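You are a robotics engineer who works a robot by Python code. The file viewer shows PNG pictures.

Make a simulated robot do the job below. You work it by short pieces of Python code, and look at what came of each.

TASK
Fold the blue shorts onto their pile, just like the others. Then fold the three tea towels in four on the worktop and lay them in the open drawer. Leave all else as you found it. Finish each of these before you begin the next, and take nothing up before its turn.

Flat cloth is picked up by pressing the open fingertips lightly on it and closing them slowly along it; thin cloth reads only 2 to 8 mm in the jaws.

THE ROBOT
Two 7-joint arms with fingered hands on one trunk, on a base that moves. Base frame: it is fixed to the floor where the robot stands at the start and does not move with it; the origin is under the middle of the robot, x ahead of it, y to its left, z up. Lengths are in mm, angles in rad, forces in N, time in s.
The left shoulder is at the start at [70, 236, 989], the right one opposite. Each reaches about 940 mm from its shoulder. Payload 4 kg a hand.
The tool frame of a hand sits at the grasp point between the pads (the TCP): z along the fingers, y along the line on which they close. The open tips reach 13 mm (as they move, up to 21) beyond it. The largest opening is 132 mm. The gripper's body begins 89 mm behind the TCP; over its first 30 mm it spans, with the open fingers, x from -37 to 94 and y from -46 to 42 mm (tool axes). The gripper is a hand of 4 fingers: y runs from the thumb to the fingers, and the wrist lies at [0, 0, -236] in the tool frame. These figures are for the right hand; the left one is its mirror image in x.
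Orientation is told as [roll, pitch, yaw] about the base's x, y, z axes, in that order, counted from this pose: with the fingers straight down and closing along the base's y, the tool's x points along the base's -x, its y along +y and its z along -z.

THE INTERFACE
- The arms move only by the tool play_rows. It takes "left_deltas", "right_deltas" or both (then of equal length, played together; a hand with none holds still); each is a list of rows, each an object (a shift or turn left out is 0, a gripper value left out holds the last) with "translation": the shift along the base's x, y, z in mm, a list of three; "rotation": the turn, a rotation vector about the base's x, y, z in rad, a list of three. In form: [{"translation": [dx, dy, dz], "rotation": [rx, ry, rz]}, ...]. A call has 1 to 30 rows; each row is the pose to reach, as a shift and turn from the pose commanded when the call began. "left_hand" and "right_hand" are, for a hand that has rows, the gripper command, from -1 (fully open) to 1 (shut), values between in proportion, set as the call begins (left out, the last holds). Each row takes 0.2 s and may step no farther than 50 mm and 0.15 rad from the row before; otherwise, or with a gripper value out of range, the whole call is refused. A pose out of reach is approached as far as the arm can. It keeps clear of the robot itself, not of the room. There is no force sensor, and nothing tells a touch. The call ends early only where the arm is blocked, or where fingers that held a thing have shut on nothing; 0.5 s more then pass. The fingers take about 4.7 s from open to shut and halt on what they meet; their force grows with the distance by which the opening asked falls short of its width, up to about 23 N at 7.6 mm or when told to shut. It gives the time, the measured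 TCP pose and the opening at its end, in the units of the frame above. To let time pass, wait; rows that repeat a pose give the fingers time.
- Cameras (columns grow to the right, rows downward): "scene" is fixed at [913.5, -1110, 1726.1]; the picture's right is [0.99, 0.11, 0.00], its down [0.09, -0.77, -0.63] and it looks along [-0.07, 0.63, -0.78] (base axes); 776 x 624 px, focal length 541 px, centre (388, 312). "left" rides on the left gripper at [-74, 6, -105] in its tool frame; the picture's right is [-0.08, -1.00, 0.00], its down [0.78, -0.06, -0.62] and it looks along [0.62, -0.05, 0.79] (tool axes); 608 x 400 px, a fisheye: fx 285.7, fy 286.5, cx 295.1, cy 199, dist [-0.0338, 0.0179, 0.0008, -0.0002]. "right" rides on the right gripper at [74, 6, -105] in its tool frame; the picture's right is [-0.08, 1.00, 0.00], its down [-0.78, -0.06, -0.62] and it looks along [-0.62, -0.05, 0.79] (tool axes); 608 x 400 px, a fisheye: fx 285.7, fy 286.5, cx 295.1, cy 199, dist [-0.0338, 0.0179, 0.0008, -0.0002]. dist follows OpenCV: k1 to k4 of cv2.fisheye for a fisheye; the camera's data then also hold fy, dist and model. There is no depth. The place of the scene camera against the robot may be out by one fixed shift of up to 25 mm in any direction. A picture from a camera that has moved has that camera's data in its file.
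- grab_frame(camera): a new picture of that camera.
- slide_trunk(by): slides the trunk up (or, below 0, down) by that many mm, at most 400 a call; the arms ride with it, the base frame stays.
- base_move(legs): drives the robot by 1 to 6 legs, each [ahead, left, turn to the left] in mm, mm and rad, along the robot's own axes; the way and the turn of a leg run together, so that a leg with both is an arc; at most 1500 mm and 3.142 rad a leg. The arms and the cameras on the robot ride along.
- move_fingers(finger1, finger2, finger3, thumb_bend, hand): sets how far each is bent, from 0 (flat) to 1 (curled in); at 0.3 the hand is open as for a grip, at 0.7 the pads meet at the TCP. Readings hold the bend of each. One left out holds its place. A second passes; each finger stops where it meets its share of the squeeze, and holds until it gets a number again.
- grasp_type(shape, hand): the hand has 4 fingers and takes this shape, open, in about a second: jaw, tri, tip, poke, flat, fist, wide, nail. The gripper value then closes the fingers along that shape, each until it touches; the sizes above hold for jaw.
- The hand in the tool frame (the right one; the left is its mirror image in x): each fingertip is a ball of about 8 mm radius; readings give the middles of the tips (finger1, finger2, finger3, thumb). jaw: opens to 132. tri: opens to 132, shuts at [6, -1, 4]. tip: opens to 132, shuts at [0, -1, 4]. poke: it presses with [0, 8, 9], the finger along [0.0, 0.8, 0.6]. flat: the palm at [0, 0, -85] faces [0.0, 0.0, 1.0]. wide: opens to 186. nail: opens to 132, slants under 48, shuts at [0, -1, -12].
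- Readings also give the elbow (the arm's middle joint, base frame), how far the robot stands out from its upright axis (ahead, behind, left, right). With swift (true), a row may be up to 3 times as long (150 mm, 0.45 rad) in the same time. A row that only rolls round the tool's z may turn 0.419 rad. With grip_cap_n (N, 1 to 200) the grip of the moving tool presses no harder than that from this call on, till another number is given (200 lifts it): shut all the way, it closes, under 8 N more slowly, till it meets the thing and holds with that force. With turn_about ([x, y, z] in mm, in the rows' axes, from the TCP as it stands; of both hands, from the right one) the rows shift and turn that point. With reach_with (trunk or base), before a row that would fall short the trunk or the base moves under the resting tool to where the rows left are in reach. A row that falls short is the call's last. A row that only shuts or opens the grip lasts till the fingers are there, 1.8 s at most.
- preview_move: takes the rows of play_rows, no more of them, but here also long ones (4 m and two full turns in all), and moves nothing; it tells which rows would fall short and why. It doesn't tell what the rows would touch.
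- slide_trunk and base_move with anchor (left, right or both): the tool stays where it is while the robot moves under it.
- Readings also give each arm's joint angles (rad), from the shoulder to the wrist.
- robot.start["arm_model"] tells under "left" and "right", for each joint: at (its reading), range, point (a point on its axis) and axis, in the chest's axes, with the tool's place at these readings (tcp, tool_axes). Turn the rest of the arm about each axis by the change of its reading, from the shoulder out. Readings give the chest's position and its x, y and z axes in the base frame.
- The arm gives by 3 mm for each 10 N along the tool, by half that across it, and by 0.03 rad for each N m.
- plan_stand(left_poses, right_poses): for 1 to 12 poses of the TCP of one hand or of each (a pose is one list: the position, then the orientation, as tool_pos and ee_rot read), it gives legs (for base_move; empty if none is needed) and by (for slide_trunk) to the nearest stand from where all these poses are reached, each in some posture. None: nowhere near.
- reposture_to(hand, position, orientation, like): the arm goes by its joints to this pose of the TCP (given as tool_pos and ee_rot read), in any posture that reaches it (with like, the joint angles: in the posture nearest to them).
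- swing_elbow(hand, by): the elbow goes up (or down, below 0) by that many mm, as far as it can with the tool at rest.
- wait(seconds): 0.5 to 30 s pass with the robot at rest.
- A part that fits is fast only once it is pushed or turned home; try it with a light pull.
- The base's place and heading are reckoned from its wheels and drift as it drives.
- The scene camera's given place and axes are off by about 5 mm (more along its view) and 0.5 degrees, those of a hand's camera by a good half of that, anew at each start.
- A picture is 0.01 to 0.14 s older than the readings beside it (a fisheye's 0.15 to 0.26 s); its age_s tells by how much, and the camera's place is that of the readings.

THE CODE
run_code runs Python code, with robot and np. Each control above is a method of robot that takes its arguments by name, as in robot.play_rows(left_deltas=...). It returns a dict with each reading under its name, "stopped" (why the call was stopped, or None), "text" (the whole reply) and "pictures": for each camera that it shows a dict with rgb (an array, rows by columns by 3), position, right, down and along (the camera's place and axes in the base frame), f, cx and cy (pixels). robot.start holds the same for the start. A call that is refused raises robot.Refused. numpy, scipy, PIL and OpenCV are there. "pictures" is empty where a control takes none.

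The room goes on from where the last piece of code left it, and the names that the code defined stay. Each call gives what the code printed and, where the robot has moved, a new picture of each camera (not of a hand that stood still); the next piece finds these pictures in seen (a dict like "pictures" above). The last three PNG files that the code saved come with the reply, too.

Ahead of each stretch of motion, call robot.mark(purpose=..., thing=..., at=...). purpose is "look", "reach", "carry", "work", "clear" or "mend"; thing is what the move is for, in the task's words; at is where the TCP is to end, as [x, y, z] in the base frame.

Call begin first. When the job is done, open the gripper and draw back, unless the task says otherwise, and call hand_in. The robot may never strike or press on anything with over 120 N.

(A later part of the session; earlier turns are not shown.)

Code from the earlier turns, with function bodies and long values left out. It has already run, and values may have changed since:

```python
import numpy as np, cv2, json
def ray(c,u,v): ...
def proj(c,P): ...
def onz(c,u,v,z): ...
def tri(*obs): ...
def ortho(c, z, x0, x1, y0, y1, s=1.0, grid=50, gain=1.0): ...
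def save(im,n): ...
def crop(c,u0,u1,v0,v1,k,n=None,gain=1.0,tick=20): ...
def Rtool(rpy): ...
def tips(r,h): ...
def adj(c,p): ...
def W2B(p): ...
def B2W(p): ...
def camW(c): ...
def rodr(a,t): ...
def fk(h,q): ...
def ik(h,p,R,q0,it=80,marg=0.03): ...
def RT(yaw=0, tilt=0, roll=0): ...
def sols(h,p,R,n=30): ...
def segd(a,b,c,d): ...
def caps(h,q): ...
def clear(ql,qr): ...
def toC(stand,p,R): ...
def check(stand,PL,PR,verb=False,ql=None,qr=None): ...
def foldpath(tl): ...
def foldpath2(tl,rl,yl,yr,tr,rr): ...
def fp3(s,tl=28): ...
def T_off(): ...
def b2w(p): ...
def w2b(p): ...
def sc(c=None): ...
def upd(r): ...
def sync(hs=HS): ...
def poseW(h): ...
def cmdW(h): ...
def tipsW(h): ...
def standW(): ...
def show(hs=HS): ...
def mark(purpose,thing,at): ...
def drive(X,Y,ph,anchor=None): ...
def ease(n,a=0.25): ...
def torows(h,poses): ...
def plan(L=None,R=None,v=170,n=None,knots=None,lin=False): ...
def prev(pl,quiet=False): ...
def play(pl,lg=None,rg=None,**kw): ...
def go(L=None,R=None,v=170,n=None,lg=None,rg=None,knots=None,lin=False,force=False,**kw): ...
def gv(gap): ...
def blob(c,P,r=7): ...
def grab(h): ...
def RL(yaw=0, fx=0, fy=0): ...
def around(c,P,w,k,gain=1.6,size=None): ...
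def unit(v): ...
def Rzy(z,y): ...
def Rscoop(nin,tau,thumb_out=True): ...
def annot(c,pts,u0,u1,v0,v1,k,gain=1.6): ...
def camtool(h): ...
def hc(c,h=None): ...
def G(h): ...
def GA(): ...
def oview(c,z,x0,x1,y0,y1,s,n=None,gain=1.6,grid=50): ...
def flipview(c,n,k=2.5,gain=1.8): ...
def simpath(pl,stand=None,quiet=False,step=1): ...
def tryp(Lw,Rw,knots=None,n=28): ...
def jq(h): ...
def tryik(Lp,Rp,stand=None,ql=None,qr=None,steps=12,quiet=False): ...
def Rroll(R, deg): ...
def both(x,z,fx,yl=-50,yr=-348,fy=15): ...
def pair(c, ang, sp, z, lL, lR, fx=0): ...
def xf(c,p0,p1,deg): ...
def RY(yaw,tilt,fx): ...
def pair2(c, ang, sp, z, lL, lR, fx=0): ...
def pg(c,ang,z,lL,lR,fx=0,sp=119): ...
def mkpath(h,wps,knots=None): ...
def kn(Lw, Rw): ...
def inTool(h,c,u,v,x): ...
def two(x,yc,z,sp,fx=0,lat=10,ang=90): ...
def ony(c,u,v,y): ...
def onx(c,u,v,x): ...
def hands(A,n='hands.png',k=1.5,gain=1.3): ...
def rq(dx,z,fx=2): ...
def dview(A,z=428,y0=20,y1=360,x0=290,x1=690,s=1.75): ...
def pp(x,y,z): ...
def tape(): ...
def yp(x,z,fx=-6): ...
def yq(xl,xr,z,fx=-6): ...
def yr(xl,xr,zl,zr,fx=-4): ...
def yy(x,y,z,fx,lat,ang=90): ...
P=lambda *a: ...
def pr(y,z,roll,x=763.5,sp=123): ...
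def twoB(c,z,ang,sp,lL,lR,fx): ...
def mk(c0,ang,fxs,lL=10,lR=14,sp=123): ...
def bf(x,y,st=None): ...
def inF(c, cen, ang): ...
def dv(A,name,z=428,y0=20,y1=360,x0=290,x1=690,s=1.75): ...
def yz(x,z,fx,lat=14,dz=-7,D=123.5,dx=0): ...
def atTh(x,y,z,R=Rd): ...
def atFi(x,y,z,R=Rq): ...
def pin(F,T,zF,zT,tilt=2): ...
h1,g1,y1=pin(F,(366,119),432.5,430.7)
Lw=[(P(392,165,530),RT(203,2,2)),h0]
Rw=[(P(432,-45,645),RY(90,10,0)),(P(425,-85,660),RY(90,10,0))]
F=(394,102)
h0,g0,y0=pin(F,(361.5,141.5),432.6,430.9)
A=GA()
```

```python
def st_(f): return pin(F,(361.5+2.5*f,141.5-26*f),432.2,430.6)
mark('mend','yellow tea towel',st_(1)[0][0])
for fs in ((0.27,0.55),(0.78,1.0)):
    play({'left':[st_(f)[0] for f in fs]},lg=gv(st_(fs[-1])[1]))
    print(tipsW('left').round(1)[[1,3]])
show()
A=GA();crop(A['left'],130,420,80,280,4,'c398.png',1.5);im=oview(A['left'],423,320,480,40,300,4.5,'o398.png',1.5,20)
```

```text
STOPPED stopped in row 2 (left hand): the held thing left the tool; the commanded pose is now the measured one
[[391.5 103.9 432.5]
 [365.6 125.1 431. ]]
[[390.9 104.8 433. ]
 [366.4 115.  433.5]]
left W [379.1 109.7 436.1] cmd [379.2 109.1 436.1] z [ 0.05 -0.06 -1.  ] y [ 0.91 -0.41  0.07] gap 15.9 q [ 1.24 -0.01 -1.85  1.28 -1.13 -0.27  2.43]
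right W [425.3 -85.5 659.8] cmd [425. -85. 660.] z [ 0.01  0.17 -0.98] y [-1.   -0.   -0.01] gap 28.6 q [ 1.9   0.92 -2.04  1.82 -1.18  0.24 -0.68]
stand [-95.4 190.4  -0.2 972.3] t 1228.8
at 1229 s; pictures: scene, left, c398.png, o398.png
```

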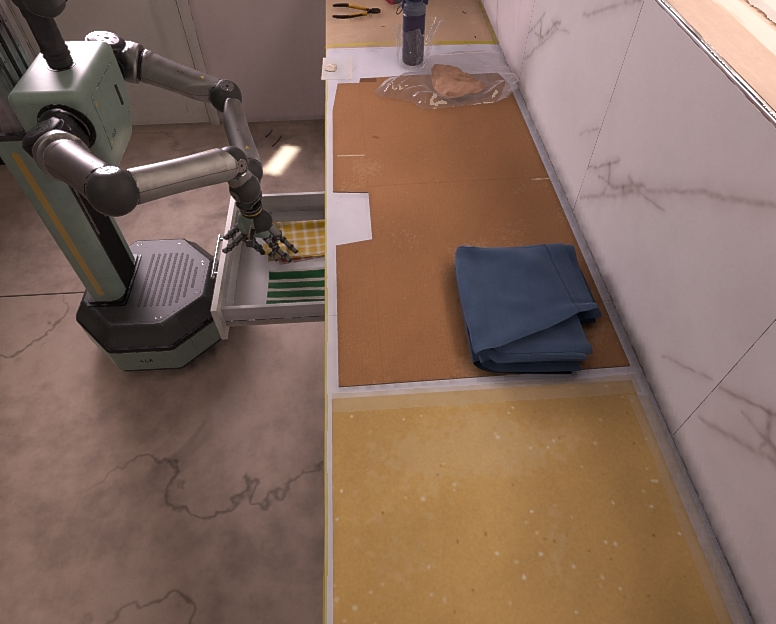

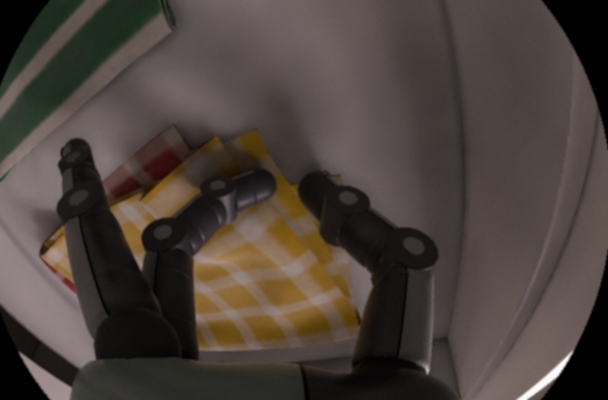

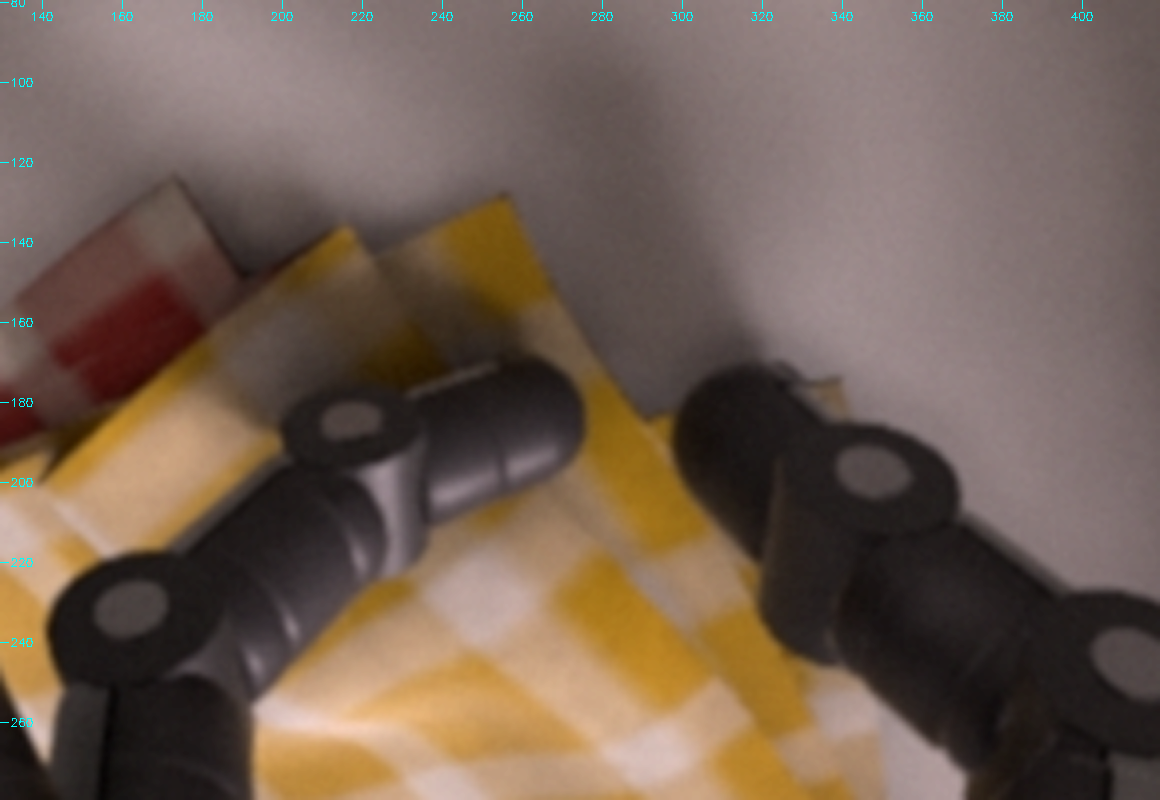

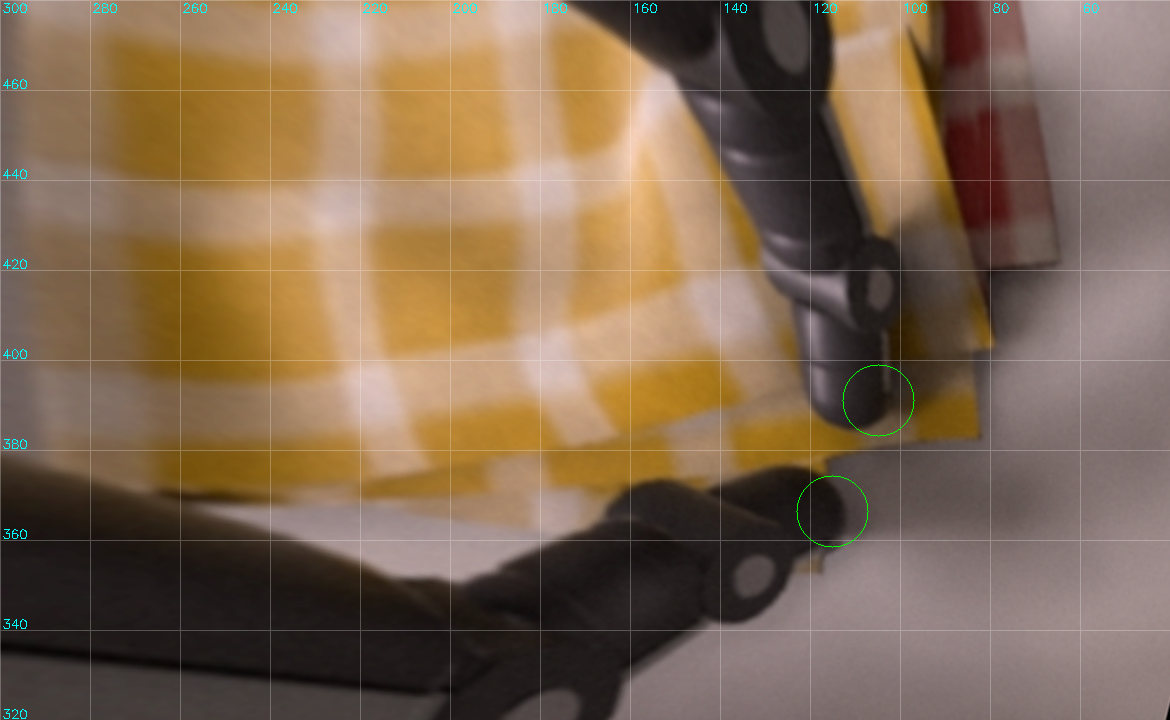

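```python
p,R=poseW('left');T=tipsW('left');fi=R.T@(T[1]-p);th=R.T@(T[3]-p);print(fi,th)
Rr=RT(232,2,1.5)
def atF(x,y,z,R=Rr): return (P(x,y,z)-R@fi,R)
mark('mend','yellow tea towel',atF(384,108,432.8)[0])
po=[(atF(392,104,441,R)[0],R),atF(398,97,447,RT(238,2,3)),atF(404,90,444),atF(404,90,437),atF(404,90,433)]
play({'left':po})
show();print(tipsW('left').round(1))
A=GA();crop(A['left'],130,420,80,280,4,'c399.png',1.5);im=oview(A['left'],426,320,480,40,300,4.5,'o399.png',1.5,20)
```

```text
[ 0.4 12.5  4. ] [ -0.3 -13.9   1.6]
left W [395.   97.1 438.1] cmd [393.9  97.6 436.7] z [ 0.   -0.04 -1.  ] y [ 0.79 -0.62  0.03] gap 16.5 q [ 1.27 -0.11 -1.89  1.1  -1.14 -0.13  2.13]
right W [425.2 -85.4 659.9] cmd [425. -85. 660.] z [ 0.01  0.17 -0.98] y [-1.   -0.   -0.01] gap 28.6 q [ 1.9   0.92 -2.04  1.82 -1.18  0.24 -0.68]
stand [-95.4 190.4  -0.2 972.4] t 1230.5
[[461.2  16.4 454.1]
 [407.9  87.1 434.5]
 [489.7  52.5 452.5]
 [380.4 107.7 433. ]]
at 1231 s; pictures: scene, left, c399.png, o399.png
```

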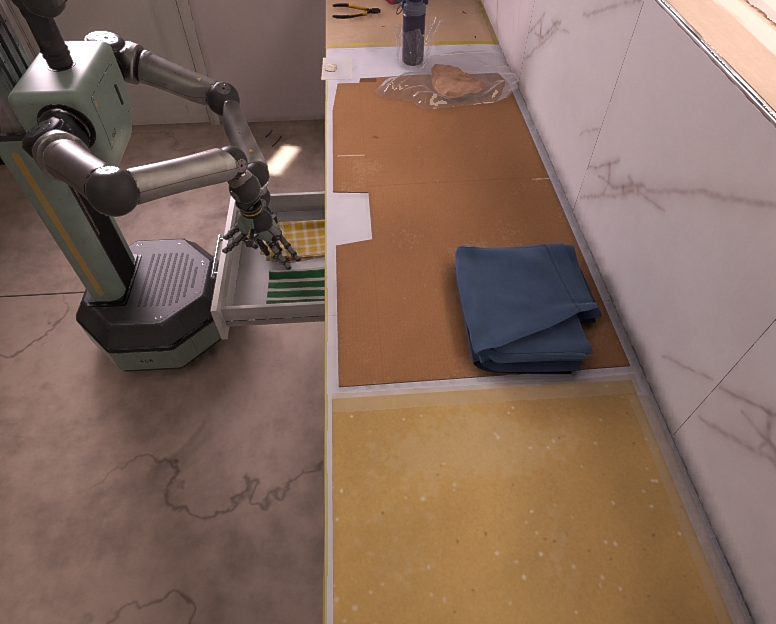

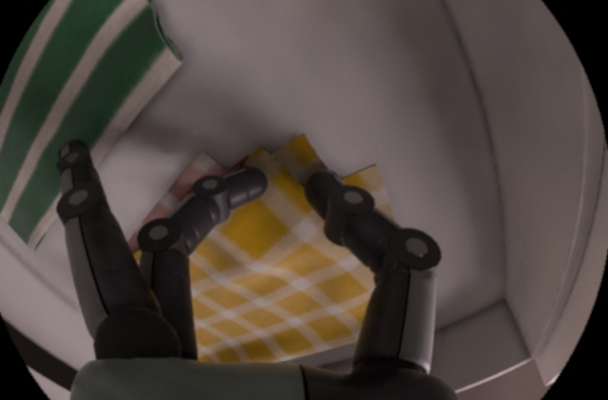

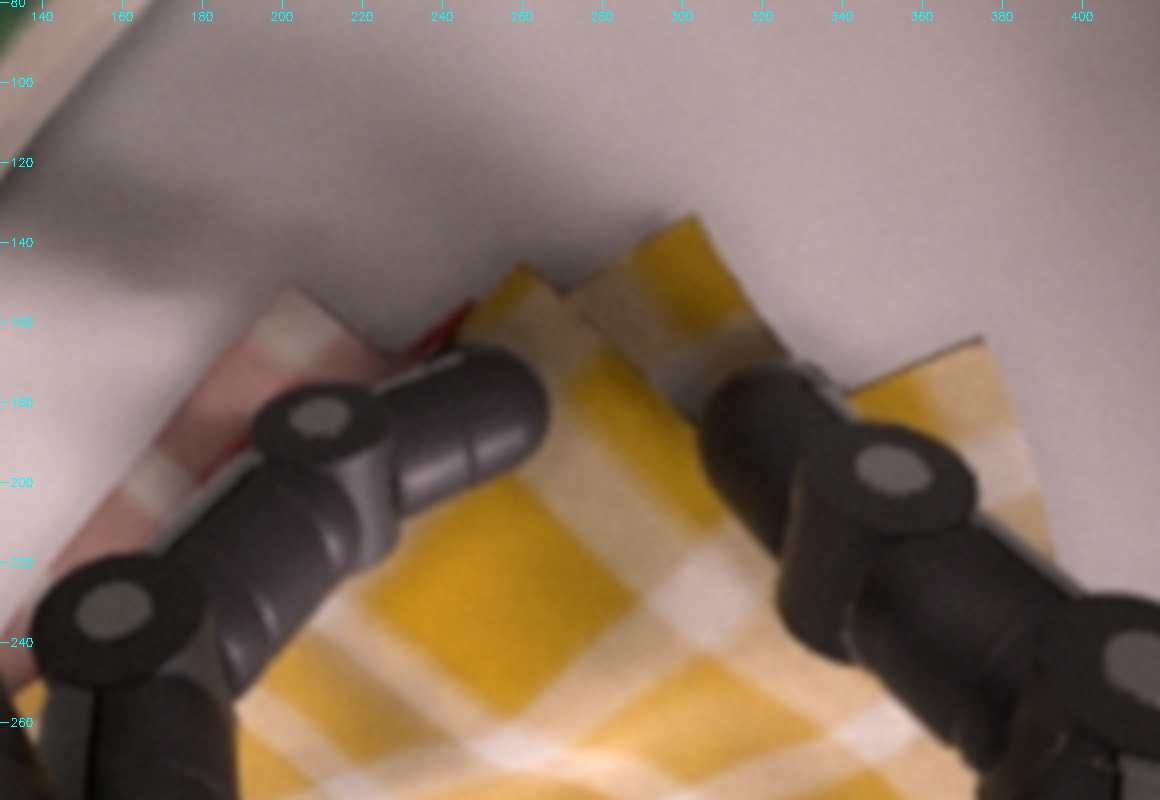

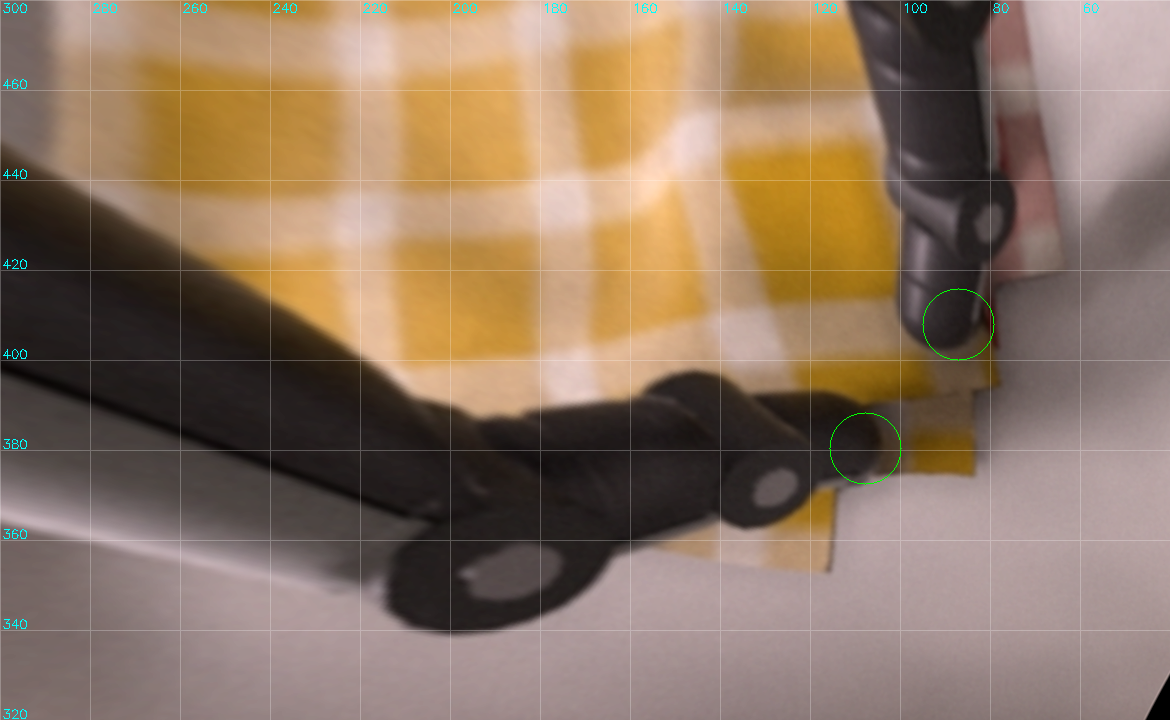

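```python
p,R=poseW('left');T=tipsW('left');fi=R.T@(T[1]-p);th=R.T@(T[3]-p);print(fi,th)
Rr=RT(232,2,-2)
po=[atF(407.5,87.5,436,Rr),atF(404,90,435.8,Rr),atF(400,93.5,434.8,Rr),atF(396,97.5,433.4,Rr),atF(392,101.5,433,Rr),atF(388,105.5,432.9,Rr)]
play({'left':po})
show();print(tipsW('left').round(1))
A=GA();crop(A['left'],130,420,80,280,4,'c400.png',1.5);im=oview(A['left'],425,320,480,40,300,4.5,'o400.png',1.5,20)
```

```text
[ 0.2 16.2  4.1] [ -0.5 -18.2   4.6]
left W [375.3 115.3 438.3] cmd [375.3 115.3 437.6] z [-0.04 -0.01 -1.  ] y [ 0.79 -0.62 -0.03] gap 16.7 q [ 1.28 -0.08 -1.9   1.16 -1.18 -0.11  2.17]
right W [425.3 -85.4 659.8] cmd [425. -85. 660.] z [ 0.01  0.17 -0.98] y [-1.   -0.   -0.01] gap 28.6 q [ 1.9   0.92 -2.04  1.82 -1.18  0.24 -0.68]
stand [-95.4 190.4  -0.2 973.3] t 1232.1
[[442.1  34.3 448.3]
 [387.9 104.8 433.2]
 [470.5  70.4 446.5]
 [360.4 126.1 434.2]]
at 1232 s; pictures: scene, left, c400.png, o400.png
```

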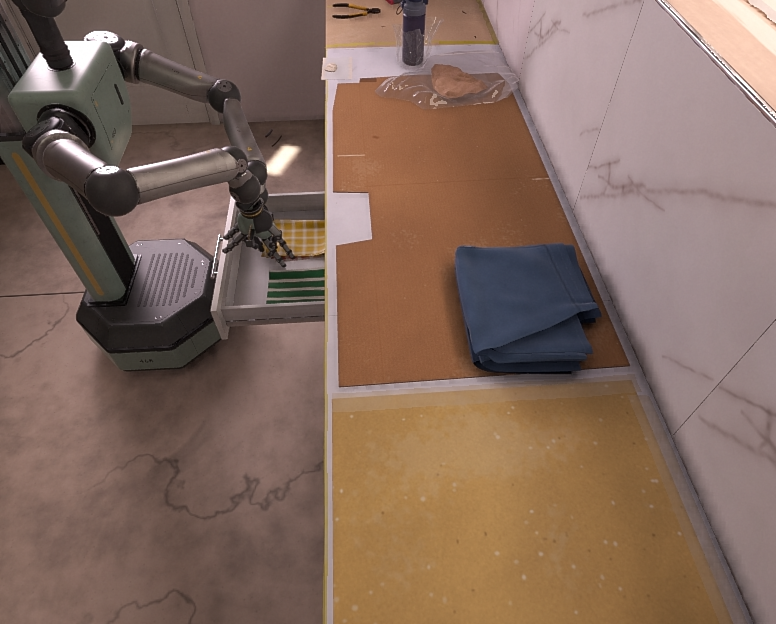

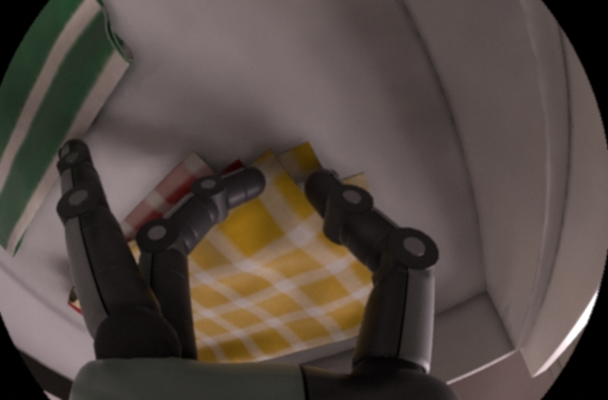

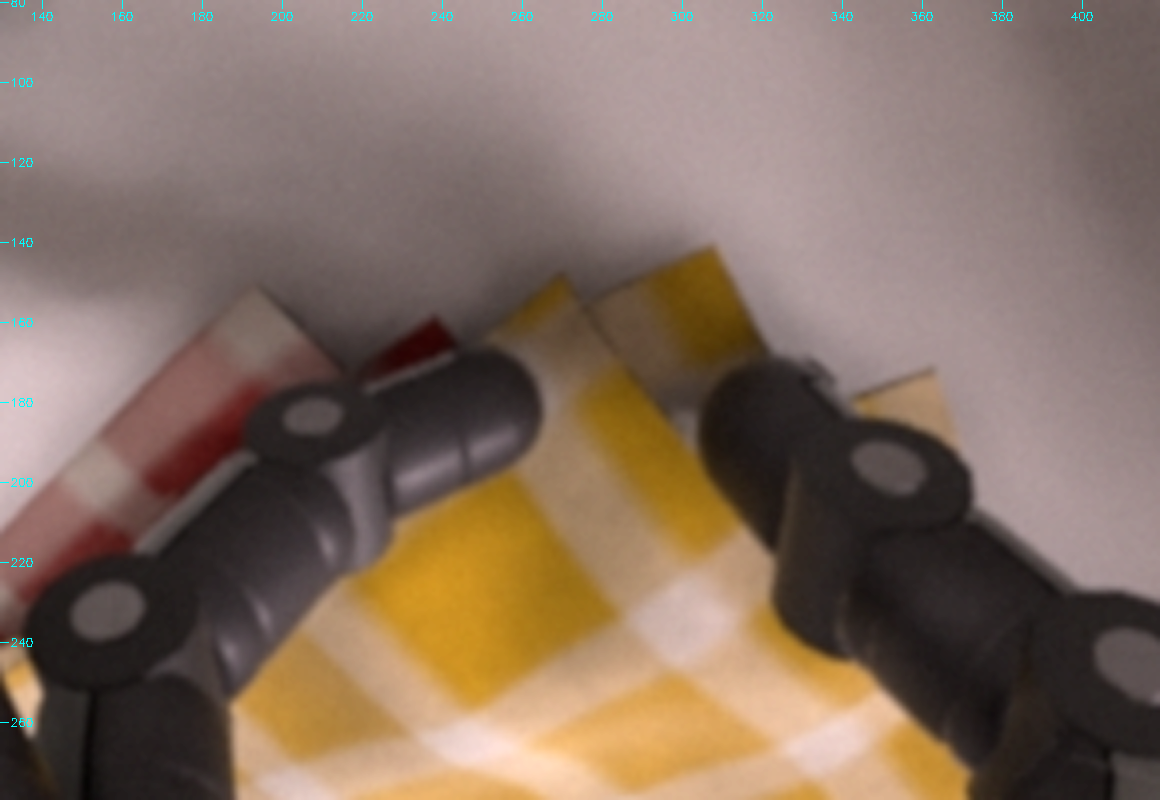

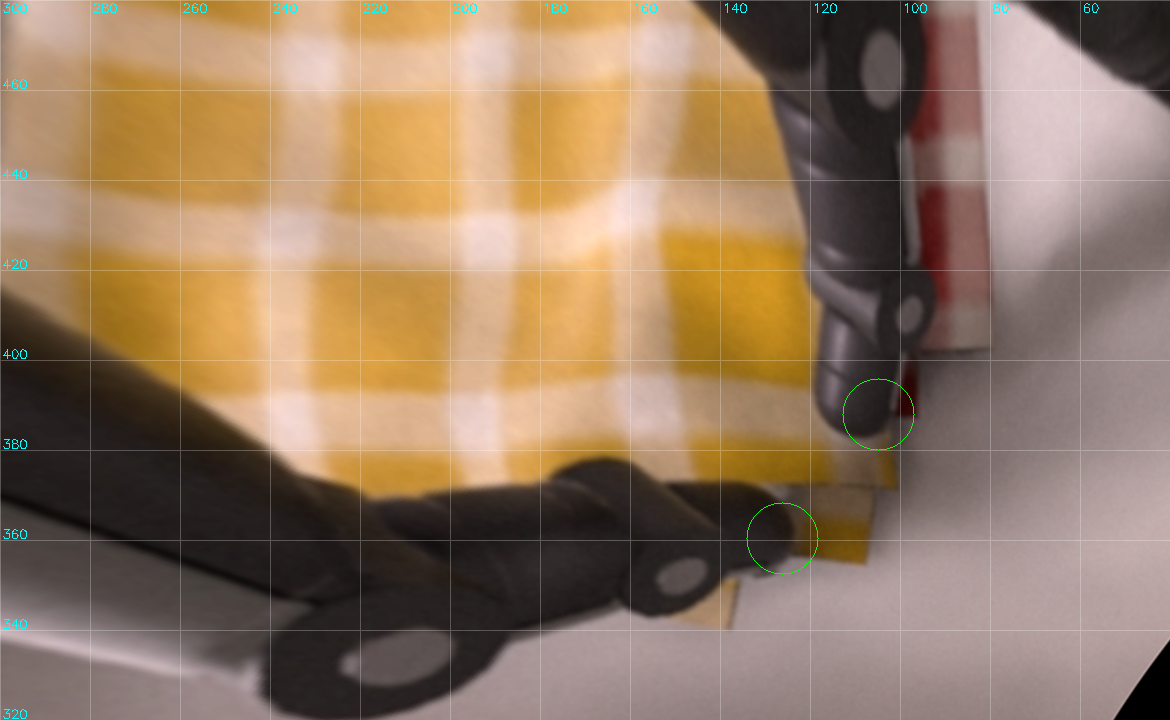

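```python
F=(378,108);Tt=(346,151)
h0,g0,y0=pin(F,Tt,452,450,tilt=6);print(g0,y0)
p,R=cmdW('left')
mark('mend','yellow tea towel',h0[0])
play({'left':[(p+[0,0,7],R),(p+[-1,1,17],RT(229,3,0))]})
go([h0],None,n=4,lg=gv(g0))
show();print(tipsW('left').round(1))
A=GA();hands(A,'h401.png');im=oview(A['left'],423,310,450,60,240,6,'o401.png',1.5,10)
```

```text
37.637673327615545 216.6561084159669
left W [362.9 129.7 455.8] cmd [362.6 129.8 455.7] z [-0.05 -0.1  -0.99] y [ 0.6  -0.8   0.06] gap 36.2 q [ 1.32  0.07 -1.89  1.39 -1.1  -0.12  1.96]
right W [425.4 -85.2 659.5] cmd [425. -85. 660.] z [ 0.01  0.17 -0.98] y [-1.   -0.   -0.01] gap 28.6 q [ 1.9   0.92 -2.04  1.82 -1.18  0.24 -0.68]
stand [-95.4 190.4  -0.2 973.3] t 1233.9
[[405.9  35.5 475.9]
 [378.7 107.7 453.1]
 [442.9  62.5 471.1]
 [345.8 152.1 450.1]]
at 1234 s; pictures: scene, left, h401.png, o401.png
```

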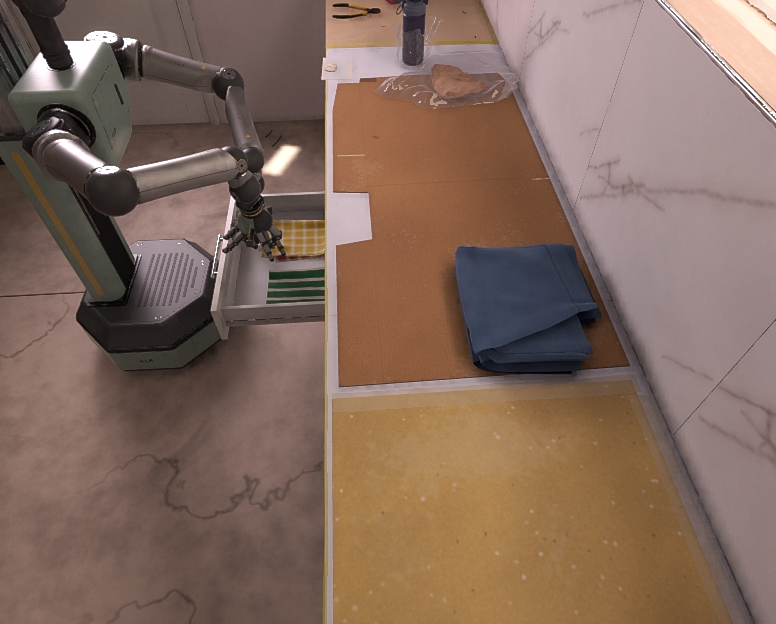

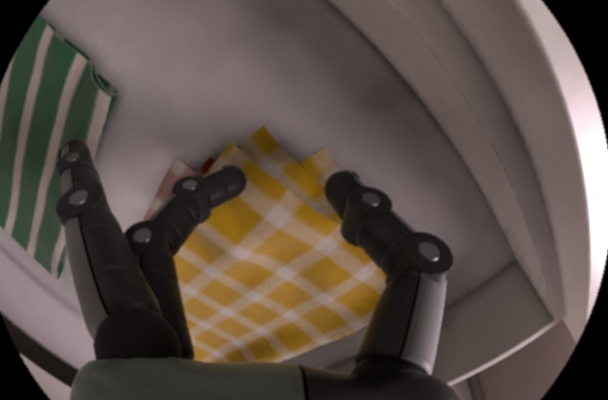

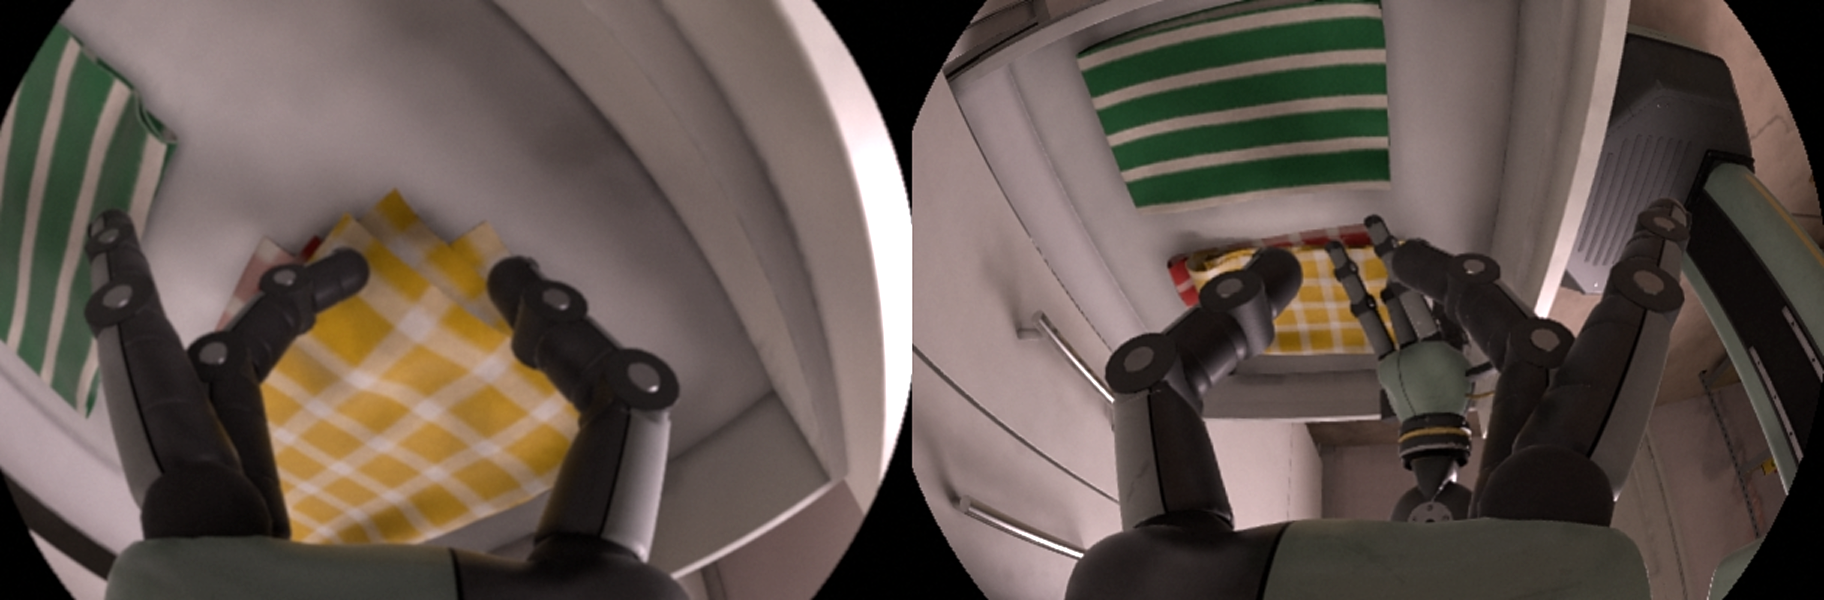

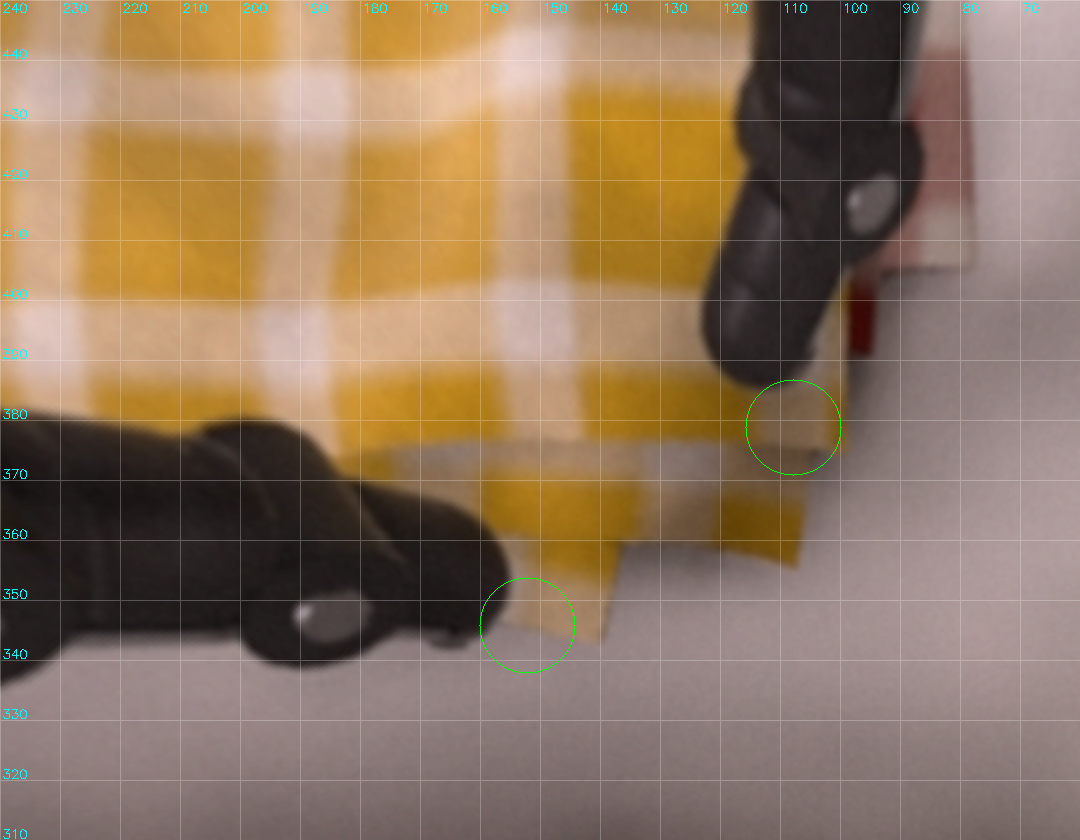

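```python
h0,g0,y0=pin((382.5,108.5),(351.2,151),431.7,430.3,tilt=6)
mark('mend','yellow tea towel',h0[0])
go([h0],None,n=4)
show();print(tipsW('left').round(1)[[1,3]])
play({'left':[h0]*5},lg=gv(14))
show();print(tipsW('left').round(1))
A=GA();crop(A['left'],130,420,80,280,4,'c402.png',1.5);im=oview(A['left'],423,310,450,60,240,6,'o402.png',1.5,10)
```

```text
left W [367.6 130.  436.9] cmd [367.5 130.  435.7] z [-0.06 -0.1  -0.99] y [ 0.59 -0.81  0.05] gap 36.7 q [ 1.29  0.04 -1.91  1.31 -1.08 -0.1   1.9 ]
right W [425.3 -85.3 659.6] cmd [425. -85. 660.] z [ 0.01  0.17 -0.98] y [-1.   -0.   -0.01] gap 28.6 q [ 1.9   0.92 -2.04  1.82 -1.18  0.24 -0.68]
stand [-95.4 190.4  -0.2 973.4] t 1235.1
[[382.9 108.8 432.8]
 [350.  152.9 431.9]]
STOPPED stopped in row 3 (left hand): the held thing left the tool; the commanded pose is now the measured one
left W [367.8 130.3 435.9] cmd [367.8 130.3 435.9] z [-0.06 -0.1  -0.99] y [ 0.59 -0.81  0.05] gap 12.7 q [ 1.29  0.04 -1.91  1.31 -1.08 -0.1   1.9 ]
right W [425.4 -85.3 659.5] cmd [425. -85. 660.] z [ 0.01  0.17 -0.98] y [-1.   -0.   -0.01] gap 28.6 q [ 1.9   0.92 -2.04  1.82 -1.18  0.24 -0.68]
stand [-95.4 190.4  -0.2 973.3] t 1236.4
[[408.   37.6 451.2]
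 [371.8 123.1 433.1]
 [445.1  65.6 446.7]
 [360.2 139.8 433.6]]
at 1237 s; pictures: scene, left, c402.png, o402.png
```

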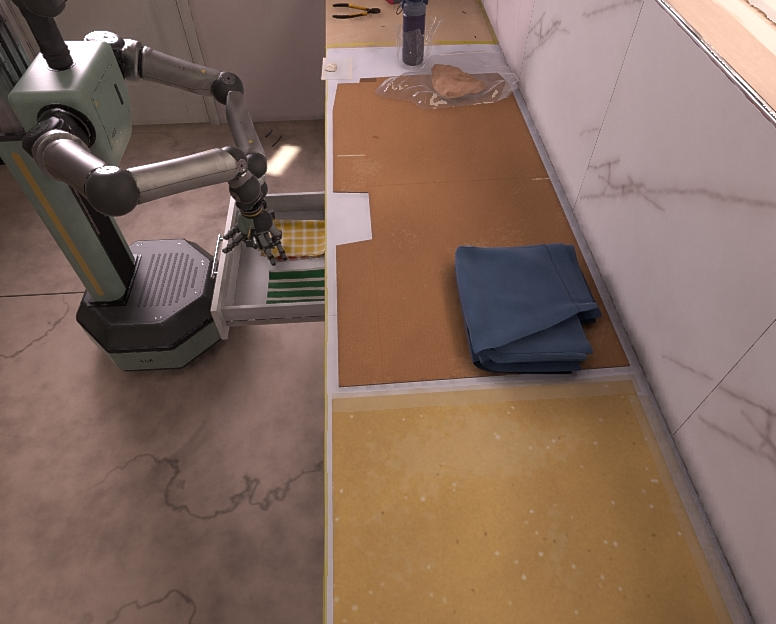

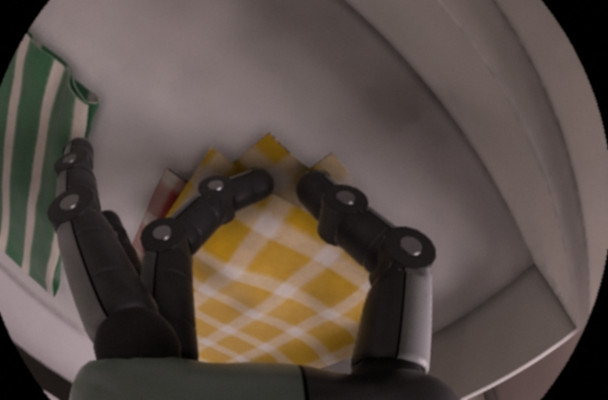

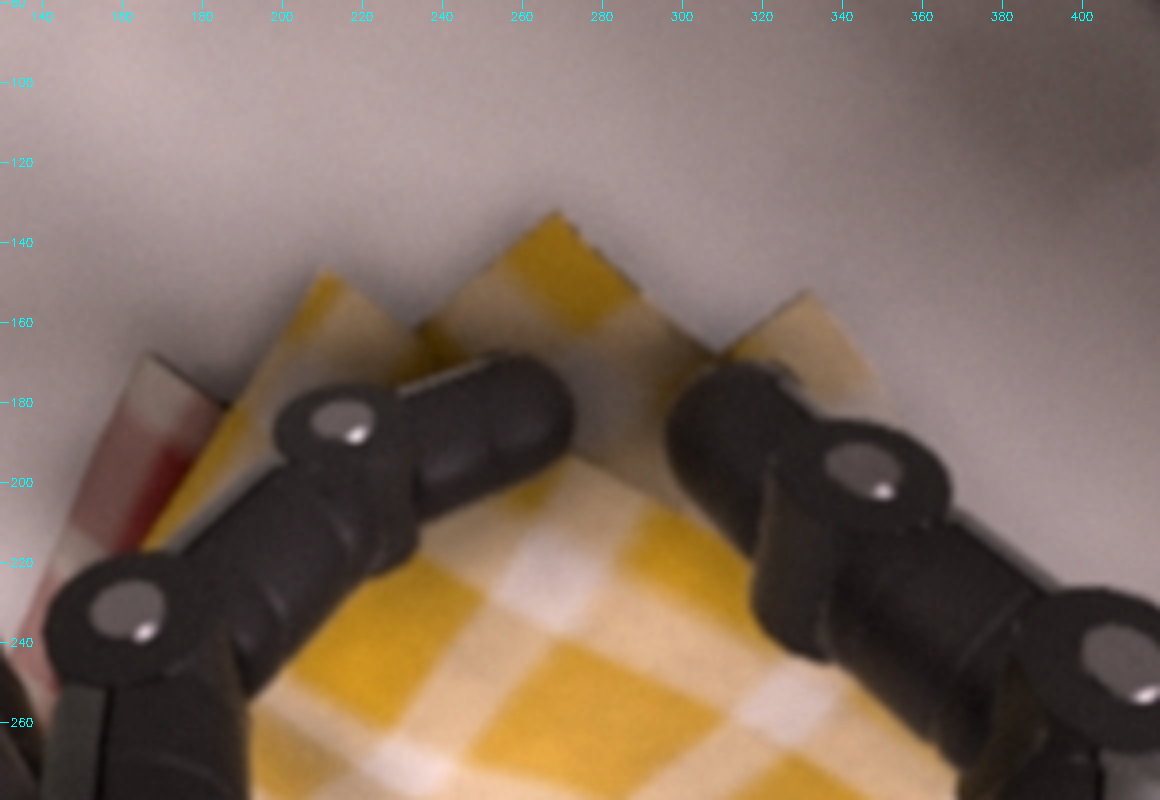

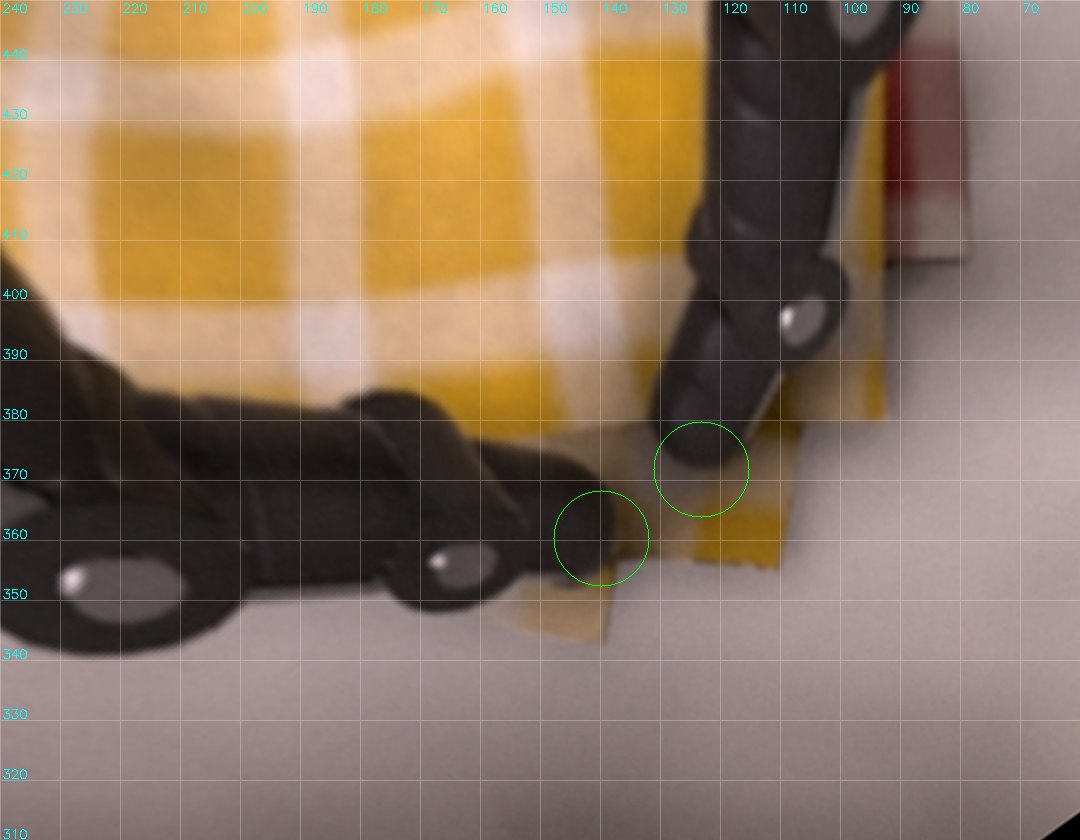

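```python
thL=np.array([-0.1,-28.6,4.2]);thR=np.array([0.1,-28.6,4.2])
RdL=RT(180,12,10);RdR=RT(180,12,10)
def tL(x,y,z,R=RdL): return (P(x,y,z)-R@thL,R)
def tR(x,y,z,R=RdR): return (P(x,y,z)-R@thR,R)
p,R=cmdW('left');pr_,Rr_=cmdW('right')
Lw=[(p+[0,0,18],R),(P(362,128,466),RT(198,10,6)),tL(351,151,452)]
Rw=[(P(440,-60,640),RY(105,10,0)),(P(470,20,570),RT(150,10,6)),tR(480,104,485)]
q=tryik(Lw+[tL(351,151,430),tL(358,121,430)],Rw+[tR(480,104,438)]*2)
print(tryp(Lw,Rw,kn(Lw,Rw),n=16))
```

```text
[np.float64(0.2), np.float64(0.0)] clr 139 [ 1.31  0.04 -1.9   1.32 -1.1  -0.08  1.91] [ 1.85  0.78 -2.08  1.68 -1.14  0.3  -0.94]
[np.float64(0.1), np.float64(0.0)] clr 75 [ 1.36  0.06 -1.93  1.33 -1.05  0.05  1.59] [ 1.73  0.28 -2.25  1.26 -1.12  0.5  -1.64]
[np.float64(0.1), np.float64(0.2)] clr -17 [ 1.37  0.03 -1.99  1.29 -1.    0.18  1.27] [ 1.56 -0.12 -2.5   0.87 -1.06  0.65 -2.07]
[np.float64(0.0), np.float64(0.2)] clr -33 [ 1.33  0.01 -2.02  1.23 -0.98  0.18  1.24] [ 1.4  -0.17 -2.54  0.65 -1.07  0.66 -2.15]
[np.float64(0.0), np.float64(0.2)] clr -53 [ 1.32 -0.08 -2.02  1.11 -0.99  0.22  1.23] [ 1.4  -0.17 -2.54  0.65 -1.07  0.66 -2.15]
n 16 every row is in reach
True
at 1237 s; pictures: scene
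```

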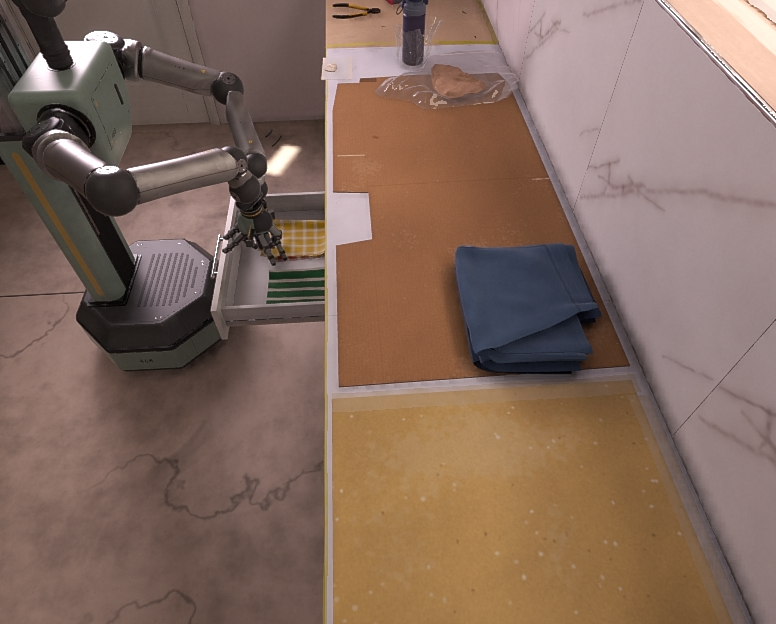

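```python
thR=np.array([0.1,-23,4.2])
print(robot.start['arm_model']['right']['range'])
def test(RL_,RR_,xp,qr=None):
    st=standW();ql=jq('left');qr=jq('right') if qr is None else qr;out=[]
    for a in (tL(351,151,430,RL_),tL(358,121,430,RL_)):
        ql,e1=ik('left',*toC(st,*a),ql,it=200);qr,e2=ik('right',*toC(st,*tR(xp,104,438,RR_)),qr,it=300)
        out.append((round(float(e1),1),round(float(e2),1),round(float(clear(ql,qr)))))
    return out,qr.round(2)
for nL,RL_ in (('217',RT(217,6,12)),('200',RT(200,8,12)),('217r18',RT(217,6,18))):
    for nR,RR_,q7 in (('180,0,0',RT(180,0,0),-2.1),('180,8,0',RT(180,8,0),-2.1),('150,12,0',RT(150,12,0),-1.6),('135,18,3',RT(135,18,3),-1.4),('-90,-18,8',RT(-90,-18,8),2.4)):
        for xp in (490,530):
            qr=jq('right').copy();qr[6]=q7
            print(nL,nR,xp,*test(RL_,RR_,xp,qr))
```

```text
[[-1.15192, 2.96706], [-0.40143, 2.56563], [-2.56563, 2.56563], [0.03491, 2.51327], [-1.46608, 1.46608], [-2.00713, 2.00713], [-3.00197, 3.00197]]
217 180,0,0 490 [(0.1, 0.3, 49), (0.0, 0.3, 27)] [ 1.44  0.17 -2.16  1.1  -0.96  0.14 -2.13]
217 180,0,0 530 [(0.1, 0.2, 66), (0.0, 0.2, 40)] [ 1.4   0.06 -2.21  0.83 -0.96  0.28 -2.23]
217 180,8,0 490 [(0.1, 0.3, 60), (0.0, 0.3, 34)] [ 1.41  0.05 -2.23  0.83 -1.04  0.4  -2.24]
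217 180,8,0 530 [(0.1, 0.2, 35), (0.0, 0.2, 8)] [ 1.3  -0.17 -2.52  0.36 -0.99  0.77 -2.31]
217 150,12,0 490 [(0.1, 0.1, 59), (0.0, 0.1, 40)] [ 1.4   0.12 -2.19  0.89 -0.99  0.45 -1.73]
217 150,12,0 530 [(0.1, 0.1, 64), (0.0, 0.1, 36)] [ 1.33 -0.08 -2.38  0.47 -0.98  0.74 -1.83]
217 135,18,3 490 [(0.1, 0.0, 55), (0.0, 0.0, 41)] [ 1.38  0.1  -2.21  0.78 -0.99  0.61 -1.53]
217 135,18,3 530 [(0.1, 0.7, 68), (0.0, 0.7, 38)] [ 1.3  -0.1  -2.54  0.39 -0.85  0.99 -1.47]
217 -90,-18,8 490 [(0.1, 0.0, 62), (0.0, 0.0, 42)] [ 1.37  0.39 -2.05  1.24 -0.66  0.09  2.45]
217 -90,-18,8 530 [(0.1, 0.0, 97), (0.0, 0.0, 80)] [ 1.36  0.3  -2.05  1.02 -0.68  0.21  2.4 ]
200 180,0,0 490 [(0.2, 0.3, 41), (0.0, 0.3, 15)] [ 1.44  0.17 -2.16  1.1  -0.96  0.14 -2.13]
200 180,0,0 530 [(0.2, 0.2, 55), (0.0, 0.2, 29)] [ 1.4   0.06 -2.21  0.83 -0.96  0.28 -2.23]
200 180,8,0 490 [(0.2, 0.3, 49), (0.0, 0.3, 23)] [ 1.41  0.05 -2.23  0.83 -1.04  0.4  -2.24]
200 180,8,0 530 [(0.2, 0.2, 26), (0.0, 0.2, -2)] [ 1.3  -0.17 -2.52  0.36 -0.99  0.77 -2.31]
200 150,12,0 490 [(0.2, 0.1, 55), (0.0, 0.1, 36)] [ 1.4   0.12 -2.19  0.89 -0.99  0.45 -1.73]
200 150,12,0 530 [(0.2, 0.1, 56), (0.0, 0.1, 27)] [ 1.33 -0.08 -2.38  0.47 -0.98  0.74 -1.83]
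200 135,18,3 490 [(0.2, 0.0, 60), (0.0, 0.0, 40)] [ 1.38  0.1  -2.21  0.78 -0.99  0.61 -1.53]
200 135,18,3 530 [(0.2, 0.7, 59), (0.0, 0.7, 30)] [ 1.3  -0.1  -2.54  0.39 -0.85  0.99 -1.47]
200 -90,-18,8 490 [(0.2, 0.0, 58), (0.0, 0.0, 38)] [ 1.37  0.39 -2.05  1.24 -0.66  0.09  2.45]
200 -90,-18,8 530 [(0.2, 0.0, 93), (0.0, 0.0, 76)] [ 1.36  0.3  -2.05  1.02 -0.68  0.21  2.4 ]
217r18 180,0,0 490 [(0.0, 0.3, 59), (0.0, 0.3, 40)] [ 1.44  0.17 -2.16  1.1  -0.96  0.14 -2.13]
217r18 180,0,0 530 [(0.0, 0.2, 95), (0.0, 0.2, 71)] [ 1.4   0.06 -2.21  0.83 -0.96  0.28 -2.23]
217r18 180,8,0 490 [(0.0, 0.3, 72), (0.0, 0.3, 53)] [ 1.41  0.05 -2.23  0.83 -1.04  0.4  -2.24]
217r18 180,8,0 530 [(0.0, 0.2, 68), (0.0, 0.2, 40)] [ 1.3  -0.17 -2.52  0.36 -0.99  0.77 -2.31]
217r18 150,12,0 490 [(0.0, 0.1, 62), (0.0, 0.1, 46)] [ 1.4   0.12 -2.19  0.89 -0.99  0.45 -1.73]
217r18 150,12,0 530 [(0.0, 0.1, 97), (0.0, 0.1, 68)] [ 1.33 -0.08 -2.38  0.47 -0.98  0.74 -1.83]
217r18 135,18,3 490 [(0.0, 0.0, 56), (0.0, 0.0, 42)] [ 1.38  0.1  -2.21  0.78 -0.99  0.61 -1.53]
217r18 135,18,3 530 [(0.0, 0.7, 94), (0.0, 0.7, 70)] [ 1.3  -0.1  -2.54  0.39 -0.85  0.99 -1.47]
217r18 -90,-18,8 490 [(0.0, 0.0, 72), (0.0, 0.0, 52)] [ 1.37  0.39 -2.05  1.24 -0.66  0.09  2.45]
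217r18 -90,-18,8 530 [(0.0, 0.0, 107), (0.0, 0.0, 89)] [ 1.36  0.3  -2.05  1.02 -0.68  0.21  2.4 ]
at 1237 s; pictures: none, as the robot has not moved
```

```python
RdL=RT(205,11,16);RdR=RT(180,0,1)
def tL(x,y,z): return (P(x,y,z)-RdL@thL,RdL)
def tR(x,y,z): return (P(x,y,z)-RdR@thR,RdR)
p,R=cmdW('left')
Lw=[(p+[0,0,18],R),(P(364,127,462),RT(211,8,9)),tL(351,151,450)]
Rw=[(P(440,-65,640),RY(105,9,0)),(P(490,15,570),RT(150,4,0)),tR(520,104,478)]
q=tryik(Lw+[tL(351,151,430),tL(358,121,430)],Rw+[tR(520,104,438)]*2)
k=kn(Lw,Rw)
if tryp(Lw,Rw,k,n=18):
    mark('mend','yellow tea towel',Lw[-1][0])
    play({'left':[(p+[0,0,7],R),(p+[0,0,16],R)]})
    Lw[0]=(p+[0,0,20],R)
    go(Lw,Rw,n=18,knots=k,lg=gv(40))
show();print(tipsW('left').round(1));print(tipsW('right').round(1))
A=GA();hands(A,'h403.png');dv(A,'o403.png',432,40,320,320,670,2.1)
```

```text
[np.float64(0.2), np.float64(0.0)] clr 144 [ 1.31  0.04 -1.9   1.32 -1.1  -0.08  1.91] [ 1.85  0.78 -2.08  1.69 -1.15  0.29 -0.94]
[np.float64(0.1), np.float64(0.0)] clr 102 [ 1.32  0.14 -1.89  1.44 -1.   -0.11  1.81] [ 1.74  0.37 -2.21  1.37 -1.03  0.34 -1.6 ]
[np.float64(0.1), np.float64(0.0)] clr 66 [ 1.3   0.23 -1.89  1.49 -0.87 -0.07  1.63] [ 1.58  0.07 -2.36  1.07 -0.87  0.35 -2.02]
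[np.float64(0.0), np.float64(0.1)] clr 62 [ 1.27  0.22 -1.91  1.45 -0.84 -0.07  1.59] [ 1.49  0.03 -2.4   0.96 -0.82  0.36 -2.04]
[np.float64(0.0), np.float64(0.1)] clr 36 [ 1.26  0.13 -1.9   1.35 -0.85 -0.05  1.6 ] [ 1.49  0.03 -2.4   0.96 -0.82  0.36 -2.04]
n 18 every row is in reach
left W [362.9 127.3 462.1] cmd [363.  127.5 461.8] z [-0.06 -0.33 -0.94] y [ 0.41 -0.87  0.28] gap 39.4 q [ 1.29  0.25 -1.88  1.52 -0.88 -0.09  1.63]
right W [520.4  81.5 482.2] cmd [519.9  81.1 482.6] z [ 0.   -0.01 -1.  ] y [ 0.   -1.    0.01] gap 28.6 q [ 1.52  0.13 -2.19  1.07 -0.99  0.23 -2.13]
stand [-95.4 190.4  -0.2 973.1] t 1242.1
[[384.8  34.2 505.8]
 [374.6 100.8 464.1]
 [425.2  52.6 493.7]
 [350.6 151.1 450.5]]
[[543.7 -20.6 494.8]
 [520.   59.8 477.6]
 [497.4 -21.1 495.1]
 [520.6 105.9 479.2]]
at 1242 s; pictures: scene, right, left, h403.png, o403.png
```

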